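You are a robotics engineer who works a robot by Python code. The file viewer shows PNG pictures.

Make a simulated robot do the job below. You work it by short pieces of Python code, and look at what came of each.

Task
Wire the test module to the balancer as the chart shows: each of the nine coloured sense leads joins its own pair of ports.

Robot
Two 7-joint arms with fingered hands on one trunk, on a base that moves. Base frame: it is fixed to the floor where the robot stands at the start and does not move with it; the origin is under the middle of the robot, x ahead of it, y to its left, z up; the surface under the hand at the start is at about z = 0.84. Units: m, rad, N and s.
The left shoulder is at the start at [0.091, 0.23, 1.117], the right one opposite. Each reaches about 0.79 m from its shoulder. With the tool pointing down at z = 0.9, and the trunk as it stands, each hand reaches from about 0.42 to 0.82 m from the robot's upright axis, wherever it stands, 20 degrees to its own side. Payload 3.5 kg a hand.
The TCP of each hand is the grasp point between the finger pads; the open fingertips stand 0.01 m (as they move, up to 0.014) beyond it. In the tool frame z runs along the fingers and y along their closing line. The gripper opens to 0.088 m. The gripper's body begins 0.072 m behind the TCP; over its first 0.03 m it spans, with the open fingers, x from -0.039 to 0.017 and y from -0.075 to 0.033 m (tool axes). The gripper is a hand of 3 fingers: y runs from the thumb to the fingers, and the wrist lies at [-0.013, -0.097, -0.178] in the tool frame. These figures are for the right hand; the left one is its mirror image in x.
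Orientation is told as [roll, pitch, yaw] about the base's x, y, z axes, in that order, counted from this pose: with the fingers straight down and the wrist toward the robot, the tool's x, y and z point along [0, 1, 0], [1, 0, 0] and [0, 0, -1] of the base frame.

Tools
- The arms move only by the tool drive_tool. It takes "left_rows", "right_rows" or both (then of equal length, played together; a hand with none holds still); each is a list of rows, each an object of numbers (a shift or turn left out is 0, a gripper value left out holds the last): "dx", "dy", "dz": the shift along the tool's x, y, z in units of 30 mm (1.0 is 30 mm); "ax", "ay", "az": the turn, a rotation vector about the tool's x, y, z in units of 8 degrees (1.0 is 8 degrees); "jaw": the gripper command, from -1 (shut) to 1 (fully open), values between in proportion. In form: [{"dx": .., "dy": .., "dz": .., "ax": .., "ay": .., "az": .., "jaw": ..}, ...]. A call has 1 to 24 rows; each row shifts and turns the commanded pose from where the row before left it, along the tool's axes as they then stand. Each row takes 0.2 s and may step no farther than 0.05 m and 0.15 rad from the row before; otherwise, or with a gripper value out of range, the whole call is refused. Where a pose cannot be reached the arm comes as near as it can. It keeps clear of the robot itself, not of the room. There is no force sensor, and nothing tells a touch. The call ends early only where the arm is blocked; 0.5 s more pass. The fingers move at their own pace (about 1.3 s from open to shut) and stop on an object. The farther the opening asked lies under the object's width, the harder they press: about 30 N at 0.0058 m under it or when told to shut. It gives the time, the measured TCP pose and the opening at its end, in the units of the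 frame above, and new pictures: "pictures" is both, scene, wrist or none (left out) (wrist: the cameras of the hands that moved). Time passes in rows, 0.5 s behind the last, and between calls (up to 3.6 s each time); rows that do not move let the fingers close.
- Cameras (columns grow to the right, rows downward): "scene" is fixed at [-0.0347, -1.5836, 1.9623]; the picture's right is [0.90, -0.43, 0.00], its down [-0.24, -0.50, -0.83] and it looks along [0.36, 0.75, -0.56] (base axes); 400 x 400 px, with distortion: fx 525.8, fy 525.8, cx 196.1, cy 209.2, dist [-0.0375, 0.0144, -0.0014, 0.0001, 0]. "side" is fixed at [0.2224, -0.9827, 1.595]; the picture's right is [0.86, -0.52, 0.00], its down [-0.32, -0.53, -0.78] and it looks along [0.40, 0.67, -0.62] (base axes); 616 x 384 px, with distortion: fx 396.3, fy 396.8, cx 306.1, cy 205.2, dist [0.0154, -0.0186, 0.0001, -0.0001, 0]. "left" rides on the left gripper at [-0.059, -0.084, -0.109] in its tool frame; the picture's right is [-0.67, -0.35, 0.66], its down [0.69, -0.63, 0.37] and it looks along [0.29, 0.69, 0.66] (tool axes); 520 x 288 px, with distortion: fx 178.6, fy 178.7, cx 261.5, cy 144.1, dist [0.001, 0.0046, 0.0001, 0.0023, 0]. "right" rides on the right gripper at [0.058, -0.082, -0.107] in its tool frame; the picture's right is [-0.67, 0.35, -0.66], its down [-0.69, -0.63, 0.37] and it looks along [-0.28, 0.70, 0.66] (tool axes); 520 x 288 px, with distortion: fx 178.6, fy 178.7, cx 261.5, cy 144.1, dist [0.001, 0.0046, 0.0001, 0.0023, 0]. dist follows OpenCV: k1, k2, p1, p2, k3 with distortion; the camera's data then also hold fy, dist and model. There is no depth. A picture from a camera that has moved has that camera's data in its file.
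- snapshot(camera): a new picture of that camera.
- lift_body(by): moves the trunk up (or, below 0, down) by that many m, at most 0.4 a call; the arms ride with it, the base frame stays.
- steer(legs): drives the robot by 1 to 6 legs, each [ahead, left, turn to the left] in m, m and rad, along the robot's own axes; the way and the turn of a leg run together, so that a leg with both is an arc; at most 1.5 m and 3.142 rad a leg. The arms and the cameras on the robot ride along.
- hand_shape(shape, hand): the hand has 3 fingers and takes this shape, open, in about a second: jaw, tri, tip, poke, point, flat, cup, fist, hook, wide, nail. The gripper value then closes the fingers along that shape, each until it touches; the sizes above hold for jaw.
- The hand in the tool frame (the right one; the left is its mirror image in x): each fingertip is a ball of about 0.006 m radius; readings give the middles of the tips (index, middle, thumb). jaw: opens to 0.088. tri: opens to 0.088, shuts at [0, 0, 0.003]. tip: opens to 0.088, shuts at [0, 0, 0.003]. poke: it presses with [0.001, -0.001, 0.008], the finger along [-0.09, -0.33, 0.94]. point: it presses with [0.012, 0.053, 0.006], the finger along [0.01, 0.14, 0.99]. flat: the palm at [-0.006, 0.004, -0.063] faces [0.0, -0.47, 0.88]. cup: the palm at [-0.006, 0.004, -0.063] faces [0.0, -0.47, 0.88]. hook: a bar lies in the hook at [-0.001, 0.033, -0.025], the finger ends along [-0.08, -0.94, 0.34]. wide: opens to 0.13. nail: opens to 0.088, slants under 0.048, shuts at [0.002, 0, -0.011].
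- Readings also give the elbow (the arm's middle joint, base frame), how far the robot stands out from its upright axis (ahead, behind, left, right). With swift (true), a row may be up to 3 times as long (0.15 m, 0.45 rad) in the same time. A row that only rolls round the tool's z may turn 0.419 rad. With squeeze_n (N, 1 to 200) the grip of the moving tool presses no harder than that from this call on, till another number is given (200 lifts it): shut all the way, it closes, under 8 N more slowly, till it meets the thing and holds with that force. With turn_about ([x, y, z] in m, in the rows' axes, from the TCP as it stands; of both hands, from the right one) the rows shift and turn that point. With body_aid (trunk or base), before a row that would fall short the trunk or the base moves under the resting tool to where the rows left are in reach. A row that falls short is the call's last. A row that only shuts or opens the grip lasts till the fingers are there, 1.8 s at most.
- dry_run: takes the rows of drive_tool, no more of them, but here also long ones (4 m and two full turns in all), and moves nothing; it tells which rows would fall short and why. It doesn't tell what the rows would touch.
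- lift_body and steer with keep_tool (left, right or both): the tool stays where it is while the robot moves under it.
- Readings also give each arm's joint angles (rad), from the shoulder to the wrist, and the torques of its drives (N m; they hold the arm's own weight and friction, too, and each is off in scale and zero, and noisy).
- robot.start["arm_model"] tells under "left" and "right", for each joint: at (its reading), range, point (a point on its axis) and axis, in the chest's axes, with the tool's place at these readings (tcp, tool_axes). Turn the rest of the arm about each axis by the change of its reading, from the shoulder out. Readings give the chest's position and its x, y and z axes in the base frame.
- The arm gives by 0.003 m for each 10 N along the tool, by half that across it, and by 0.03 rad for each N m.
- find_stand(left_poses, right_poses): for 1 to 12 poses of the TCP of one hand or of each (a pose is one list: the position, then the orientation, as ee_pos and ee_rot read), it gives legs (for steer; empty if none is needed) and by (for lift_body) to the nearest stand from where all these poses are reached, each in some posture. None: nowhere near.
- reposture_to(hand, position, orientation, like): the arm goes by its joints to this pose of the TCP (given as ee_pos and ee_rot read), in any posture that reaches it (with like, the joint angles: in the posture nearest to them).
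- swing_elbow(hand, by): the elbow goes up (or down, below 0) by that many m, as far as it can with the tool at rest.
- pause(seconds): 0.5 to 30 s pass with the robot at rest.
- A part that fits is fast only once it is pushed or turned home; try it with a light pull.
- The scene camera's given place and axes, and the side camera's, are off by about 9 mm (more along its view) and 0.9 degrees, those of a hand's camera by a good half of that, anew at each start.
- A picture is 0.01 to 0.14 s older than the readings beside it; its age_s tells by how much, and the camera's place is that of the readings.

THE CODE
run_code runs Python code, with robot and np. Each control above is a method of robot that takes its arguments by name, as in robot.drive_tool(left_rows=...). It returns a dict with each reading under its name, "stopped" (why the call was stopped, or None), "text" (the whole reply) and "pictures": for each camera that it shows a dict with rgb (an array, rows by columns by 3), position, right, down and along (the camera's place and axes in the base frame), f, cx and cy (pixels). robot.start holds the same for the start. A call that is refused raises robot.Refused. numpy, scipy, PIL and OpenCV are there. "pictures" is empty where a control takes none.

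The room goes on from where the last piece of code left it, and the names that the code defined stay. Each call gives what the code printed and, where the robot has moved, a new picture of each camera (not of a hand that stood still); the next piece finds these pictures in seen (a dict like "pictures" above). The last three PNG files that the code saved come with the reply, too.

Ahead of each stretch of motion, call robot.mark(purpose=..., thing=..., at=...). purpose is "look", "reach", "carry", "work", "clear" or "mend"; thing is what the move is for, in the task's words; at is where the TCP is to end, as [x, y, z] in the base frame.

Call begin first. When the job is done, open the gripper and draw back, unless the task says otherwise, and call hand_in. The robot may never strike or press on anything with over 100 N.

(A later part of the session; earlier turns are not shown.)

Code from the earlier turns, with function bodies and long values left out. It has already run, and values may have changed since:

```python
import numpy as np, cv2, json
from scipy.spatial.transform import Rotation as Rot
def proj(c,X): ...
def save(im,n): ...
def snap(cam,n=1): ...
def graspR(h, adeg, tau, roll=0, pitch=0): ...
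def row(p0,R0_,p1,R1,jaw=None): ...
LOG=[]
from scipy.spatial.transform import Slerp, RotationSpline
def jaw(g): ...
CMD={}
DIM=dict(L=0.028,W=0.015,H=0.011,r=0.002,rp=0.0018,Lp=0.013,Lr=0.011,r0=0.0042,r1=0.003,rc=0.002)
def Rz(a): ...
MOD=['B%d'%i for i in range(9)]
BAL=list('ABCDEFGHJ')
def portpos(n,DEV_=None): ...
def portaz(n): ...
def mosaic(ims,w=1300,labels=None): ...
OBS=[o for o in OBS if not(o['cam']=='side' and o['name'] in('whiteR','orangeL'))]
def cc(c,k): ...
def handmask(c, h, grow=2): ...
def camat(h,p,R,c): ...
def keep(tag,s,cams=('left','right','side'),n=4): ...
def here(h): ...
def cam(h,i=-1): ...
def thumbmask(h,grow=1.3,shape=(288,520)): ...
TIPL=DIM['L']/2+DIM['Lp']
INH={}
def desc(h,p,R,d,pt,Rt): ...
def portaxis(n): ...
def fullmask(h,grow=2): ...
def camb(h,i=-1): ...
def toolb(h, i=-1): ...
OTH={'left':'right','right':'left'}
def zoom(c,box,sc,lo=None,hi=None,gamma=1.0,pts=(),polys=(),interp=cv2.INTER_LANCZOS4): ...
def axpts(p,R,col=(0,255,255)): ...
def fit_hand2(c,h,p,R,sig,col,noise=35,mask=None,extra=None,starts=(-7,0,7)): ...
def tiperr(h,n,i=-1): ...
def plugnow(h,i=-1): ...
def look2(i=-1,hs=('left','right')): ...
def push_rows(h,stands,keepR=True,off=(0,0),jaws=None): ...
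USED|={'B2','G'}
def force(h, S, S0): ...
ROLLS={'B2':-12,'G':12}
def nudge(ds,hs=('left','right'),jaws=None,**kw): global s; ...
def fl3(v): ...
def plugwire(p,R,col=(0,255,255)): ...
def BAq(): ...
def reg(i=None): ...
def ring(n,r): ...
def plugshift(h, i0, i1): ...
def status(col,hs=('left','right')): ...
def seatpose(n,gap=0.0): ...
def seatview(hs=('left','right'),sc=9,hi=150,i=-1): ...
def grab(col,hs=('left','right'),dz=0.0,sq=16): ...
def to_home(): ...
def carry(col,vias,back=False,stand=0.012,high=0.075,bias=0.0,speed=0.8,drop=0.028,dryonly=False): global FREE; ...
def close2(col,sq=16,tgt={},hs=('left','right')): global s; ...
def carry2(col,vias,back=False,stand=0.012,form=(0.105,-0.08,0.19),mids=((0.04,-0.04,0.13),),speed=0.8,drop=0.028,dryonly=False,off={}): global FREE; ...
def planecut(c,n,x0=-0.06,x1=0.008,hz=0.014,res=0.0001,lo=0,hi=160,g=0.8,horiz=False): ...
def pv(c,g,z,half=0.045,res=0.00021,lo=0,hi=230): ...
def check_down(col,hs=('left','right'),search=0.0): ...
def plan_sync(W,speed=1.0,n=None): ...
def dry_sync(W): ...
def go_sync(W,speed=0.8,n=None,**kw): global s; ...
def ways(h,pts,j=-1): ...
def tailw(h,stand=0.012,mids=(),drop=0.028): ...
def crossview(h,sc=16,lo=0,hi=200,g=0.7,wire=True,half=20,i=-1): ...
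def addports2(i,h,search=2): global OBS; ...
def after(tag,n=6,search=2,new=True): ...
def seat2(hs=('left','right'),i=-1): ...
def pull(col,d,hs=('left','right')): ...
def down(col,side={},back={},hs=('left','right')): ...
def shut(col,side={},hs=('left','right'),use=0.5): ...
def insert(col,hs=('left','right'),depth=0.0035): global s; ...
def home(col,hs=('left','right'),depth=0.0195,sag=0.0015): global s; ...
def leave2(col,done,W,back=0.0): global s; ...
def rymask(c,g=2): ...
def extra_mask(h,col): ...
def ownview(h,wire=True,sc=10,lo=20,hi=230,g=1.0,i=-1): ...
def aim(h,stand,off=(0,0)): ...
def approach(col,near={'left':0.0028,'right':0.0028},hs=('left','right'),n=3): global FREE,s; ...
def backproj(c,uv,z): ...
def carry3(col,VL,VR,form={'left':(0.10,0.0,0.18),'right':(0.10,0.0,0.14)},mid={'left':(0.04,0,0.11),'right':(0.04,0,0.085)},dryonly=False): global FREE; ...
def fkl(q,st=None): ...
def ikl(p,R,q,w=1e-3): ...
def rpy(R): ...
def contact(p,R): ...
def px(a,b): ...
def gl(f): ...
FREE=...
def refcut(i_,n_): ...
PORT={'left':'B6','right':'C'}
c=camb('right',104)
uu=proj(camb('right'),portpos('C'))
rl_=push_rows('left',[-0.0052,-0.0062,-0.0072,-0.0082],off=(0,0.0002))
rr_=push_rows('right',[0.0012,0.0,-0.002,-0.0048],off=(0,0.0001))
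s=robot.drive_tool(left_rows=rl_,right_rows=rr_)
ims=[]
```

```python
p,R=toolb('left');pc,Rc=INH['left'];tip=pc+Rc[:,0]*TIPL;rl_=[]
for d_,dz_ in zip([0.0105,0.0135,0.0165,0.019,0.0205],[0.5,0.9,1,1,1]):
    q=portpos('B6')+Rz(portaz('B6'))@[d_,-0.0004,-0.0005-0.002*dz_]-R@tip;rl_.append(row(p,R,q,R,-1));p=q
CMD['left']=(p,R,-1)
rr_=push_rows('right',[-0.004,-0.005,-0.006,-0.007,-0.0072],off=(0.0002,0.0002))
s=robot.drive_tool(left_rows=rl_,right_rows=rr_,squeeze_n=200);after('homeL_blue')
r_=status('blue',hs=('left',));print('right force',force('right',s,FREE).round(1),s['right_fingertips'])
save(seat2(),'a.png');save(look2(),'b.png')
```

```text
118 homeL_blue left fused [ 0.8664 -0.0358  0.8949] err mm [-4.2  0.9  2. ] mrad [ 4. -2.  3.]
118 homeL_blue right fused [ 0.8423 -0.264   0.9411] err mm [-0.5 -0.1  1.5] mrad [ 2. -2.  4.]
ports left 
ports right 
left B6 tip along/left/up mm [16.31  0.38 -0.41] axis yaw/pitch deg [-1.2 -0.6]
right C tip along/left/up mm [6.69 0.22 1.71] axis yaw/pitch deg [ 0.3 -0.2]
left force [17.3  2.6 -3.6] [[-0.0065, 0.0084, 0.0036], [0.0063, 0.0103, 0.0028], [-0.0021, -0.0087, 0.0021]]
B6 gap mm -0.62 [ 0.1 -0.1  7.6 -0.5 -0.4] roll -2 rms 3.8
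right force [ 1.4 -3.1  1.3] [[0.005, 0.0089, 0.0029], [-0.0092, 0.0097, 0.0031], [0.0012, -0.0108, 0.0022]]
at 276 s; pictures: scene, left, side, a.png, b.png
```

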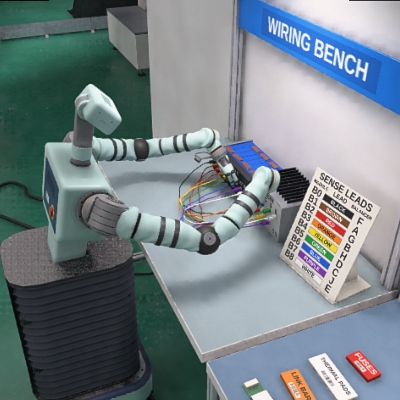

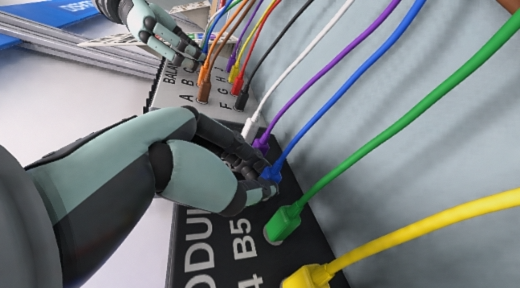

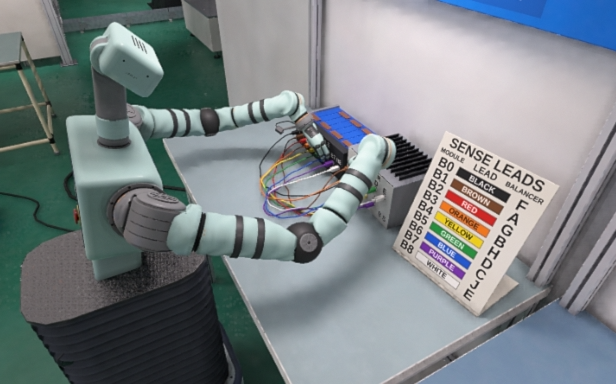

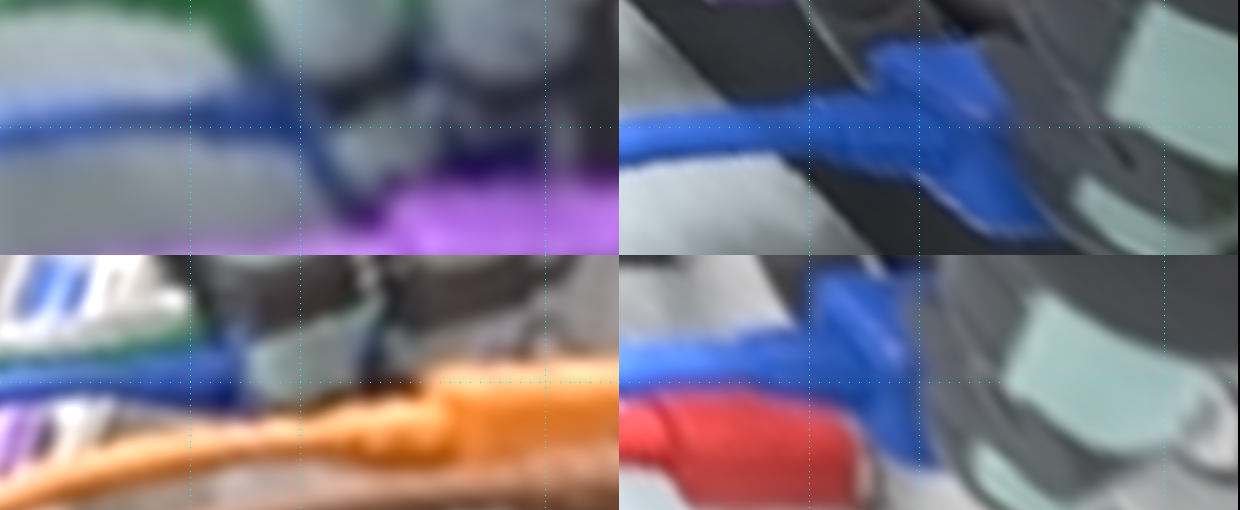

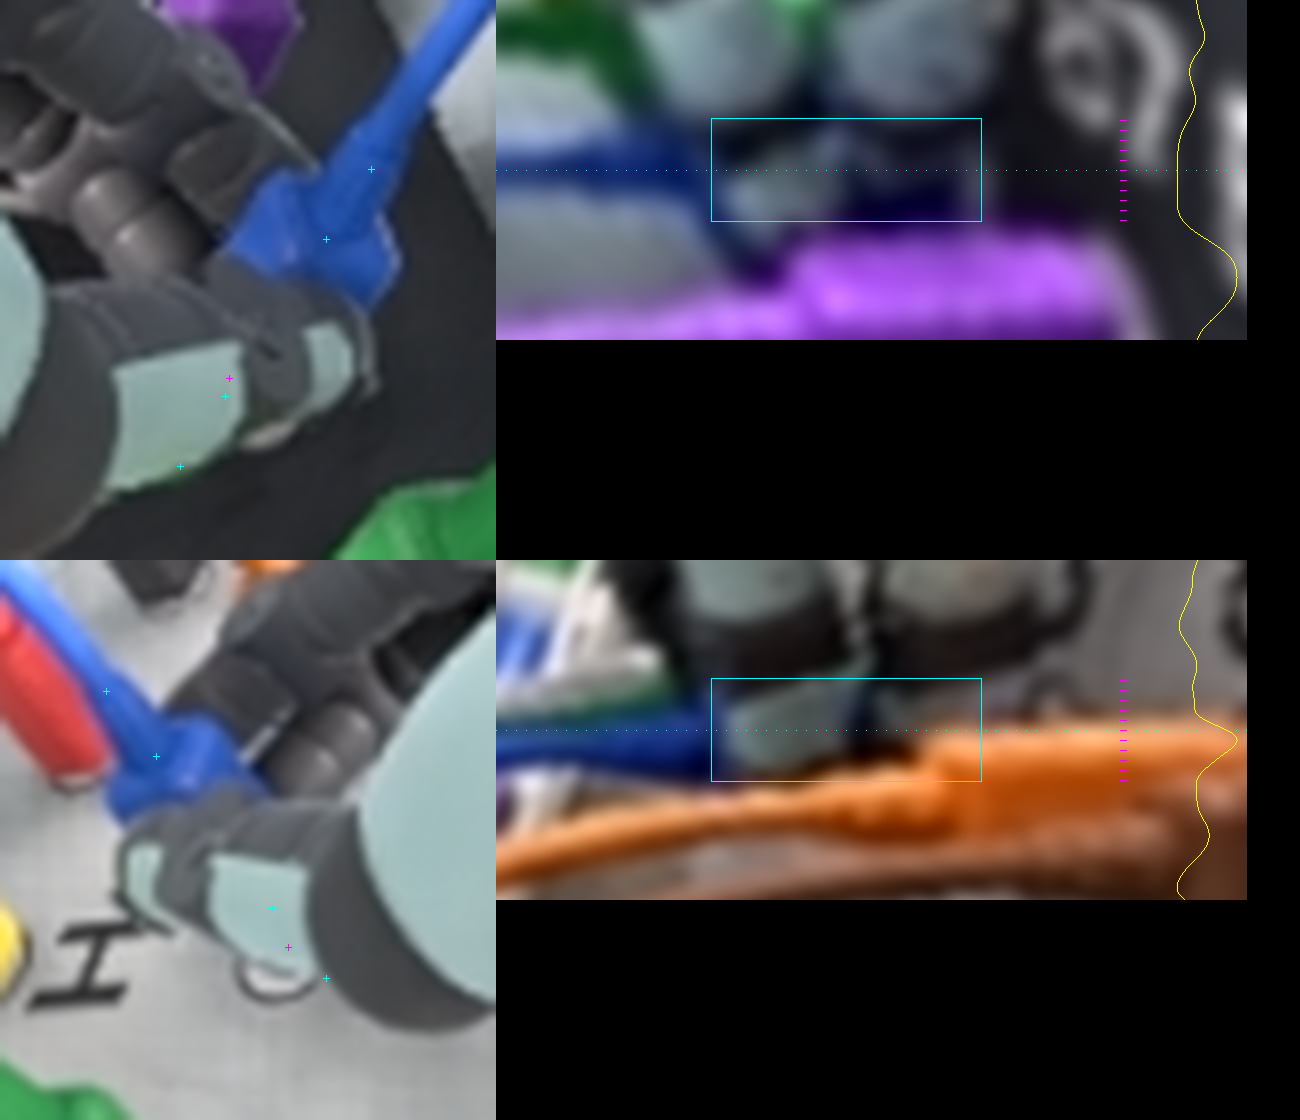

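```python
p,R=toolb('right');pc,Rc=INH['right'];tip=pc+Rc[:,0]*TIPL;rr_=[]
for d_,dz_ in zip([0.0085,0.011,0.014,0.0175,0.0203],[0.1,0.4,0.7,1,1]):
    q=portpos('C')+Rz(portaz('C'))@[d_,0.0002,0.0004-0.0017*dz_]-R@tip;rr_.append(row(p,R,q,R,-1));p=q
CMD['right']=(p,R,-1)
p,R,_=CMD['left'];rl_=[]
for d_ in(0.003,0.003,0.0028,0.0022,0.0015):
    q=p-portaxis('B6')*d_+[0,0,0.0002];rl_.append(row(p,R,q,R,-1));p=q
CMD['left']=(p,R,-1)
s=robot.drive_tool(left_rows=rl_,right_rows=rr_);after('homeR_blue');r_=status('blue')
for h in PORT: print(h,'lag mm %.1f'%((toolb(h)[0]-CMD[h][0])@portaxis(PORT[h])*1000))
save(seat2(),'a.png')
```

```text
119 homeR_blue left fused [ 0.8609 -0.0336  0.8941] err mm [2.8 2.4 0.2] mrad [  5. -11.  11.]
119 homeR_blue right fused [ 0.852  -0.2642  0.9388] err mm [-3.9  1.2  0.6] mrad [1. 3. 3.]
ports left 
ports right 
left B6 tip along/left/up mm [10.76  2.56 -0.92] axis yaw/pitch deg [-0.8 -0.1]
right C tip along/left/up mm [16.33  1.12 -0.76] axis yaw/pitch deg [ 0.4 -0.4]
left force [-12.7  -0.2  -2.9] [[-0.0056, 0.0089, 0.0037], [0.008, 0.0115, 0.004], [0.0041, -0.008, 0.0025]]
B6 gap mm 4.37 [ 0.  -0.1 24.6 -1.1 -0.2] roll 22 rms 5.0
right force [22.6 -2.5 -4.1] [[0.005, 0.0089, 0.0029], [-0.0095, 0.0099, 0.0014], [0.0026, -0.0103, 0.0015]]
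C gap mm 1.19 [ 0.1  0.1  3.1  0.7 -0.2] roll 11 rms 4.6
left lag mm 2.7
right lag mm -4.0
at 277 s; pictures: scene, right, left, side, a.png
```

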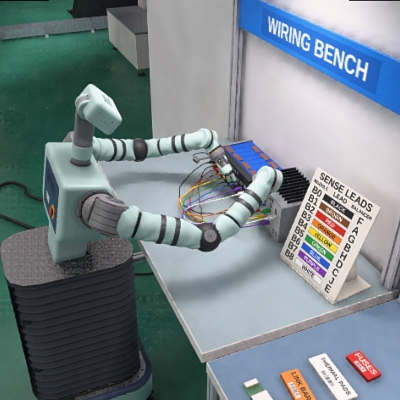

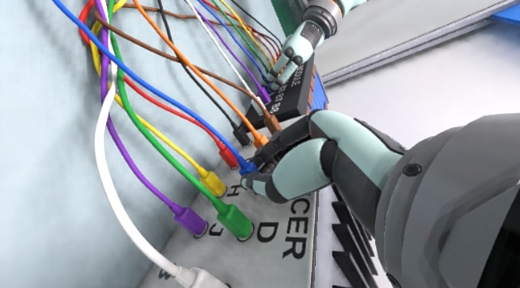

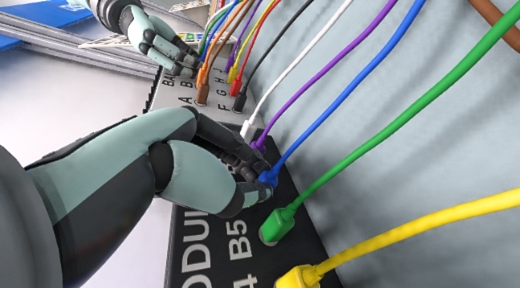

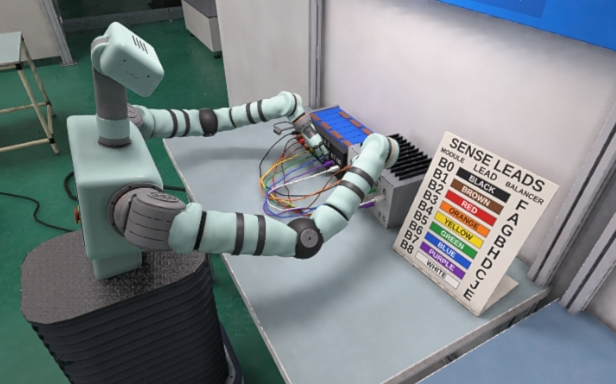

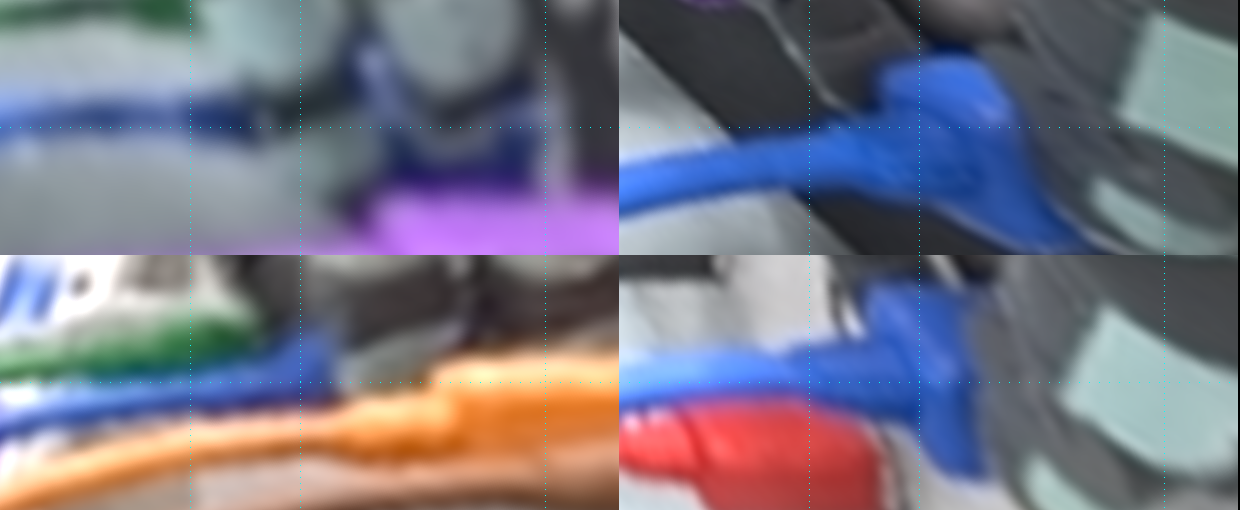

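```python
nudge({'left':[0.003,0.003,0.003],'right':[-0.005,-0.004,-0.0035]});after('pull_blue');ROLLS['B6']=-2;r_=status('blue')
for h in PORT: print(h,'lag mm %.1f'%((toolb(h)[0]-CMD[h][0])@portaxis(PORT[h])*1000))
save(seat2(),'a.png')
```

```text
120 pull_blue left fused [ 0.8644 -0.0367  0.8948] err mm [-2.7 -0.3  0.9] mrad [ 4. -2.  5.]
120 pull_blue right fused [ 0.8474 -0.2647  0.9382] err mm [ 4.  -0.6  0.1] mrad [-1. -4. -4.]
ports left 
ports right 
left B6 tip along/left/up mm [14.38 -0.6  -0.56] axis yaw/pitch deg [-1.1 -0.6]
right C tip along/left/up mm [11.87 -0.16 -1.1 ] axis yaw/pitch deg [ 0. -0.]
left force [13.2  2.2 -1.9] [[-0.0057, 0.0087, 0.0039], [0.0103, 0.0101, 0.0027], [-0.0004, -0.0085, 0.0021]]
B6 gap mm 0.85 [-0.2  0.2  5.6  0.6  0.7] roll 4 rms 3.2
right force [-8.3  0.8 -5.6] [[0.0043, 0.009, 0.0036], [-0.0088, 0.0098, 0.0032], [-0.0003, -0.0102, 0.0018]]
C gap mm 2.05 [-0.4 -0.3  1.4 -1.   1.7] roll 13 rms 4.1
left lag mm -2.6
right lag mm 4.1
at 278 s; pictures: scene, right, left, side, a.png
```

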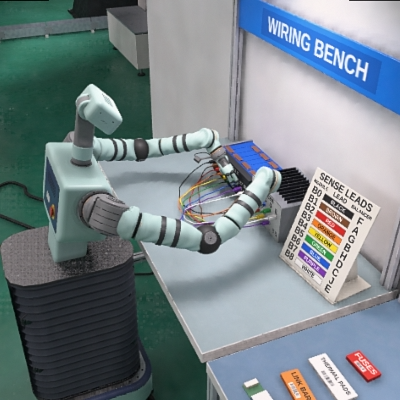

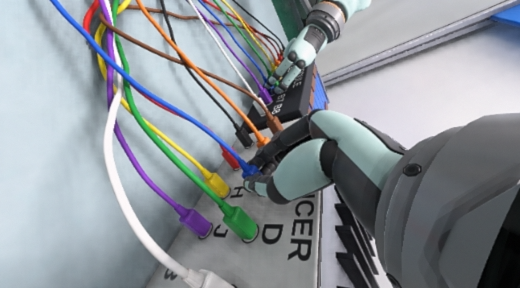

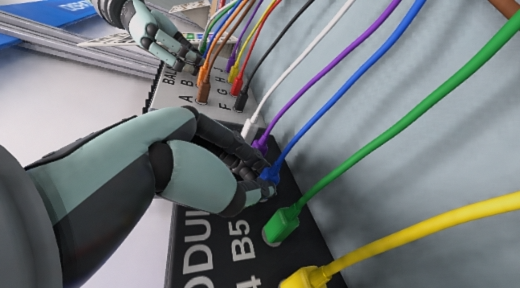

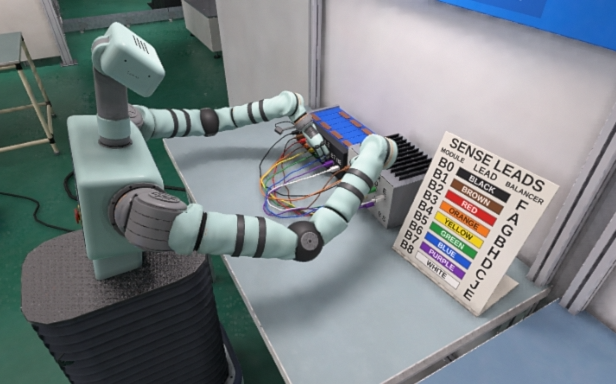

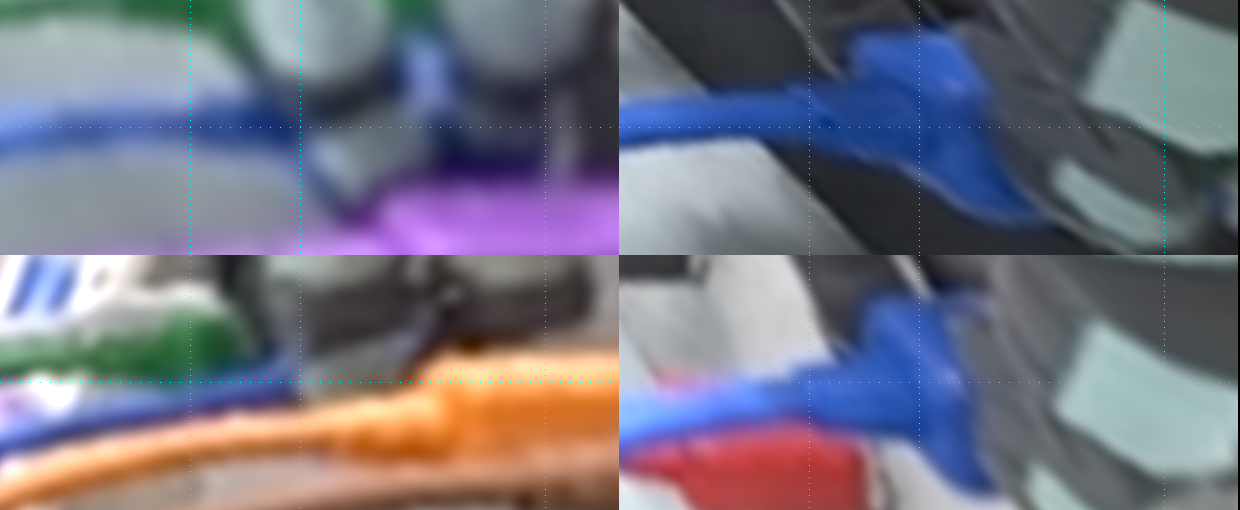

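```python
W={};jo=jaw(0.023);first={}
for h,db in(('left',-0.004),('right',0.002)):
    p,R,_=CMD[h];ax=portaxis(PORT[h]);q=p+ax*db;first[h+'_rows']=[row(p,R,q,R,None),dict(jaw=jo)]
    W[h]=[(q,R,jo),(q-ax*0.010+[0,0,0.028],R,jo),(q-ax*0.026+[0,0,0.058],R,jaw(0.03))]
if dry_sync(W):
    robot.mark(purpose='clear',thing='blue sense lead',at=fl3(W['left'][-1][0]))
    s=robot.drive_tool(**first)
    go_sync(W,speed=0.8);L_=keep('off_blue',s,n=10)
    ims=[]
    for h,ns in(('left',['B4','B5','B6','B7','B8']),('right',['B','C','D','G','H'])):
        for n_ in ns:
            im=planecut(cam(h),n_,res=0.00011,hi=200).copy();cv2.putText(im,h+' '+n_,(4,16),0,0.6,(255,255,0),2);ims.append(im)
    save(mosaic([ims[k_//2+5*(k_%2)] for k_ in range(10)],w=1240),'a.png')
```

```text
every row is in reach
separation [0.233 0.233 0.233 0.233 0.233 0.233 0.233 0.233 0.233 0.233 0.233 0.233 0.232 0.232 0.232 0.232 0.232 0.232 0.232 0.232 0.232 0.232 0.232 0.232 0.232]
rows 3 stopped None
121 off_blue left fused [ 0.8377 -0.0335  0.9508] err mm [ 0.6  1.3 -1.1] mrad [ 7. -4.  8.]
121 off_blue right fused [ 0.8209 -0.2636  0.9939] err mm [ 1.4 -2.  -2.2] mrad [-3. -0. -4.]
at 280 s; pictures: scene, right, left, side, a.png
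```

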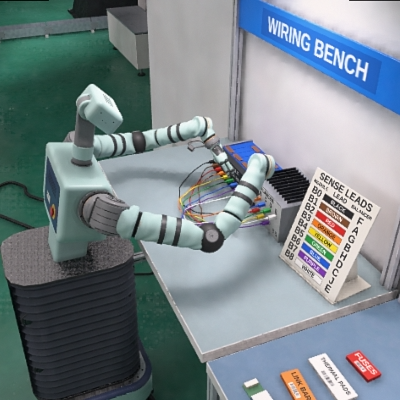

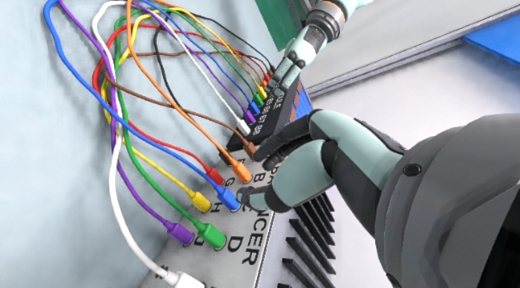

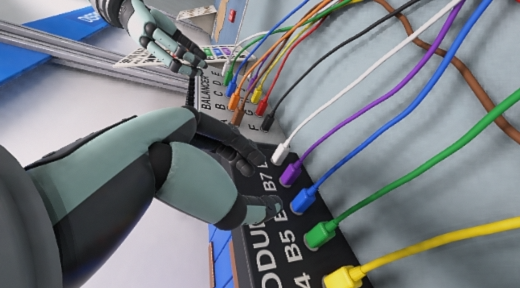

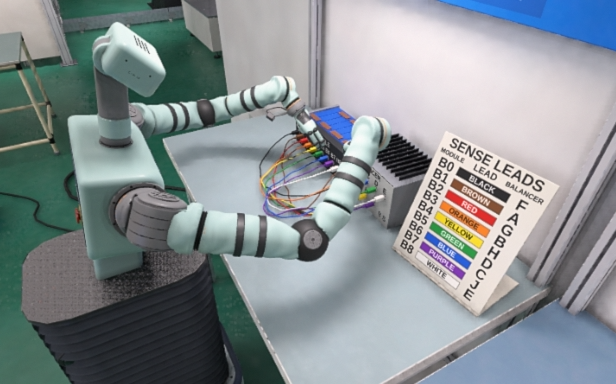

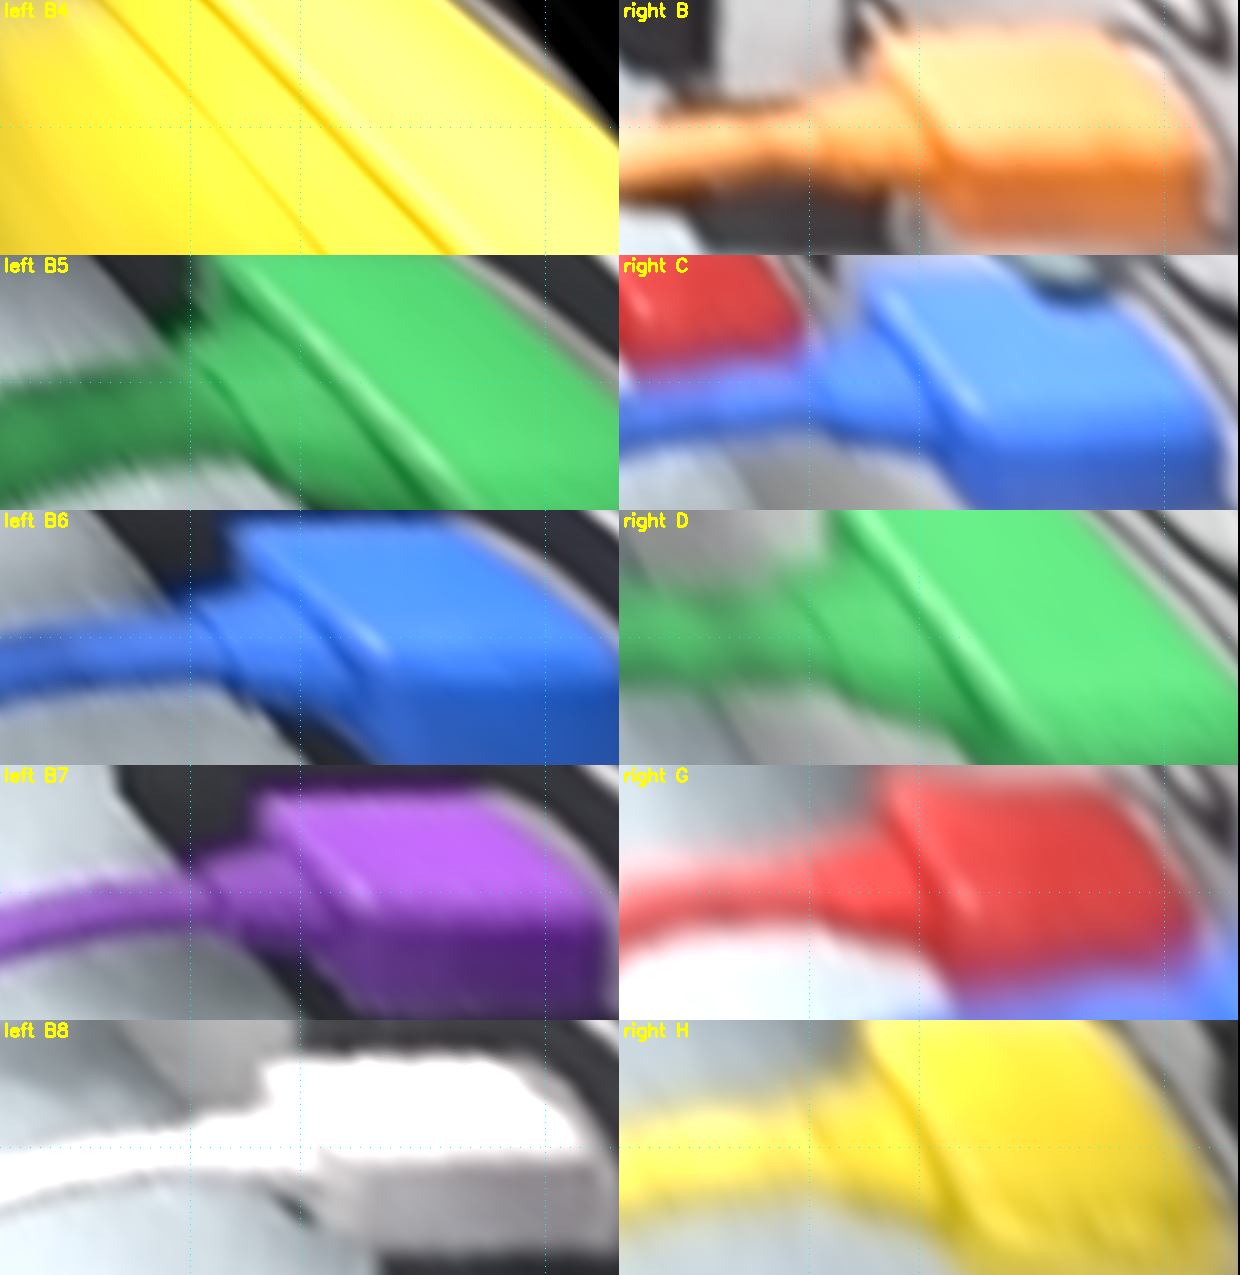

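```python
CH={'black':('B0','F'),'brown':('B1','A'),'red':('B2','G'),'orange':('B3','B'),'yellow':('B4','H'),'green':('B5','D'),'blue':('B6','C'),'purple':('B7','J'),'white':('B8','E')}
COL={n_:k_ for k_,v_ in CH.items() for n_ in v_}
def gapfit(h,n_,i=-1):
    c=cam(h,i);R=Rz(portaz(n_));p=portpos(n_)-R[:,0]*DIM['L']/2
    p,R,d=fit_hand2(c,h,p,R,[0.003,0.0004,0.0004,20,2,2],COL[n_],starts=(0,),mask=handmask(c,h) if False else fullmask(h,1))
    uu=proj(c,p);im=zoom(c,(uu[0]-22,uu[1]-22,uu[0]+22,uu[1]+22),7,0,230,0.8,polys=plugwire(p,R)+[(ring(n_,0.0082),(255,0,255))]).copy();cv2.putText(im,'%s %.1f'%(n_,-d['x'][0]*1000),(4,18),0,0.6,(255,255,0),2)
    print(h,n_,COL[n_],'gap %.2f'%(-d['x'][0]*1000),'sd %.2f'%(d['sd'][0]*1000),'rms %.1f'%d['rms']);return im
ims=[]
for h,ns in(('left',['B5','B6','B7','B8']),('right',['A','B','C','D','G','H','J'])):
    for n_ in ns:
        try: ims.append(gapfit(h,n_))
        except Exception as e_2: print(n_,'fail',e_2)
save(mosaic(ims,w=1240),'a.png')
```

```text
left B5 green gap -0.03 sd 0.43 rms 3.8
left B6 blue gap -0.52 sd 0.40 rms 3.7
left B7 purple gap -0.26 sd 0.61 rms 3.3
left B8 white gap 0.34 sd 0.59 rms 3.3
right A brown gap 0.57 sd 0.75 rms 4.5
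right B orange gap 0.61 sd 0.76 rms 4.2
right C blue gap 1.87 sd 0.38 rms 4.4
right D green gap 0.92 sd 0.37 rms 3.6
right G red gap 0.94 sd 0.40 rms 4.9
right H yellow gap 1.15 sd 0.36 rms 4.3
right J purple gap 1.17 sd 0.43 rms 3.7
at 280 s; pictures: a.png
```

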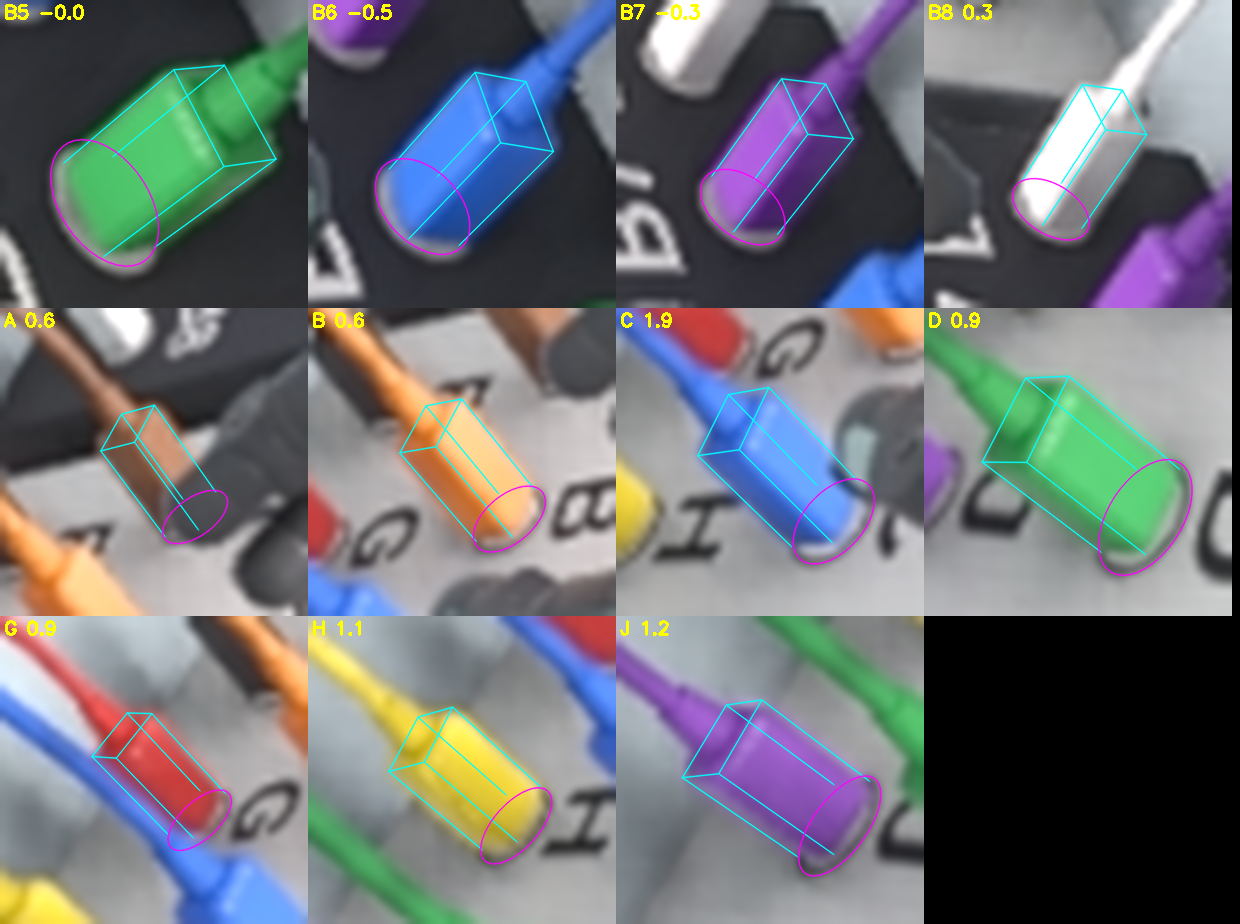

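```python
ims=[]
c=cam('right')
for n_ in('B','C','D','H'):
    uu=proj(c,portpos(n_)-portaxis(n_)*0.004)
    ims.append(zoom(c,(uu[0]-14,uu[1]-14,uu[0]+14,uu[1]+14),11,30,255,1.1))
for n_ in('B','C','D','H'):
    ims.append(planecut(c,n_,x0=-0.045,x1=0.012,hz=0.016,res=0.000185,lo=30,hi=255,g=1.1,horiz=True))
save(mosaic(ims,w=1240),'a.png')
c=cam('left');ims=[]
for n_ in('A','B','C','D','F','G'):
    im=planecut(c,n_,res=0.00011,lo=10,hi=230,g=0.9).copy();cv2.putText(im,n_,(4,16),0,0.6,(255,255,0),2);ims.append(im)
uu=proj(c,portpos('C'));ims.append(zoom(c,(uu[0]-25,uu[1]-35,uu[0]+35,uu[1]+35),8,10,240,0.9))
save(mosaic(ims,w=1240),'b.png')
```

```text
at 280 s; pictures: a.png, b.png
```

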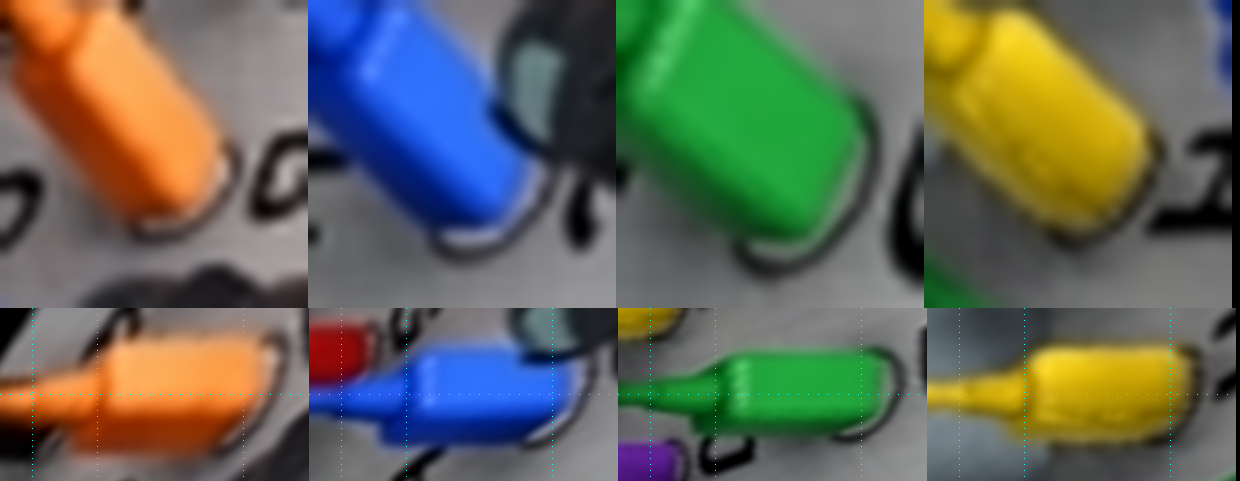

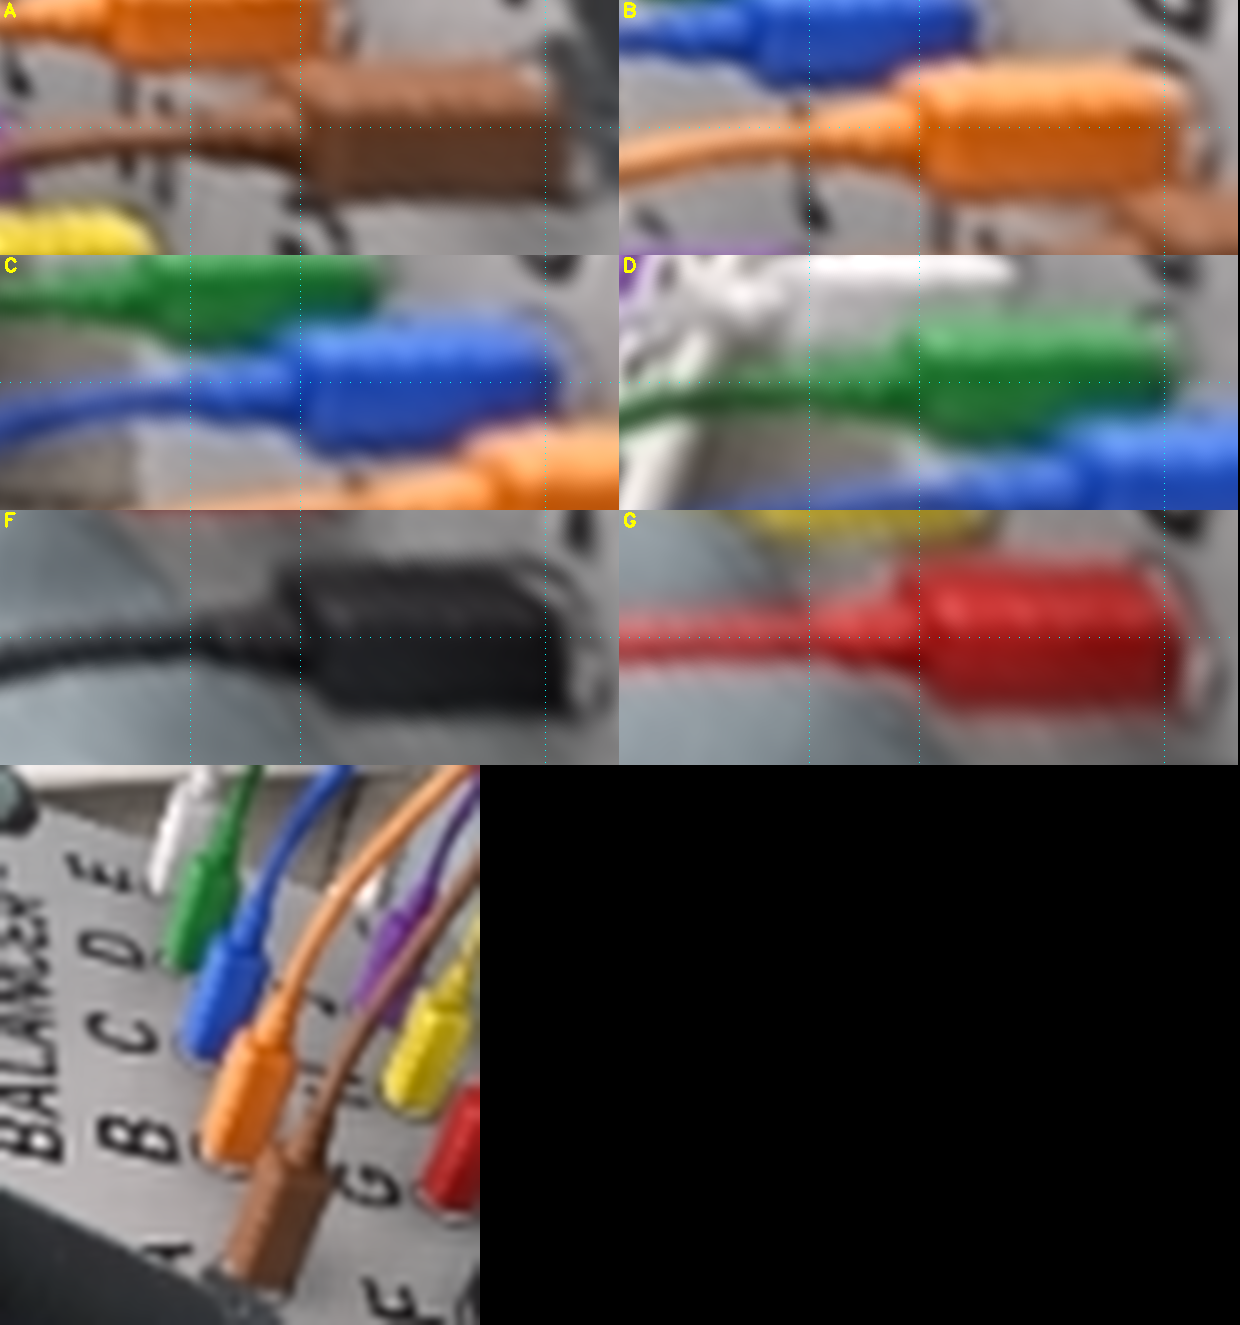

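```python
W={}
for h,pe,az_,tau_ in(('left',[0.68,0.18,1.06],5,30),('right',[0.66,-0.35,1.09],-12,25)):
    p,R,j=here(h);Re=graspR(h,az_,tau_,4);pe=np.array(pe)
    Rm=Slerp([0,1],Rot.from_matrix(np.array([R,Re])))([0.3]).as_matrix()[0]
    W[h]=[(p,R,j),(p+(pe-p)*[0.3,0.2,0.45],Rm,0.2),(pe,Re,1.0)]
    c=camat(h,pe,Re,LOG[-1]['raw'][h]);print(h,{n_:proj(c,portpos(n_)).round().astype(int).tolist() for n_ in(MOD if h=='left' else BAL)})
if dry_sync(W):
    robot.mark(purpose='clear',thing='hands away from the wired test module and balancer',at=fl3(W['left'][-1][0]))
    go_sync(W,speed=0.9);L_=keep('final',s,n=12)
    print(s['left_finger_gap'],s['right_finger_gap'])
    c=cc(snap('side',12),'side');save(zoom(c,(245,95,415,235),8),'a.png');save(zoom(c,(400,120,570,325),5),'b.png')
    save(mosaic([zoom(cam(h),(130,0,390,288),2.6,0,240,0.85) for h in('left','right')],w=1400),'c.png')
```

```text
left {'B0': [312, 234], 'B1': [305, 217], 'B2': [299, 201], 'B3': [293, 187], 'B4': [288, 175], 'B5': [284, 164], 'B6': [279, 153], 'B7': [276, 144], 'B8': [272, 136]}
right {'A': [252, 163], 'B': [247, 177], 'C': [241, 192], 'D': [235, 210], 'E': [227, 230], 'F': [235, 164], 'G': [229, 177], 'H': [223, 192], 'J': [215, 208]}
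every row is in reach
separation [0.235 0.237 0.24  0.245 0.252 0.261 0.272 0.285 0.298 0.313 0.328 0.343 0.359 0.375 0.391 0.408 0.426 0.444 0.462 0.48  0.497 0.51  0.52  0.527 0.531]
rows 11 stopped None
122 final left fused [0.6809 0.1809 1.0602] err mm [0.9 0.9 0.2] mrad [-4.  3. -5.]
122 final right fused [ 0.6594 -0.3488  1.0889] err mm [-0.6  1.2 -1.1] mrad [2. 1. 1.]
0.0878 0.0881
at 283 s; pictures: scene, right, left, side, a.png, b.png, c.png
```

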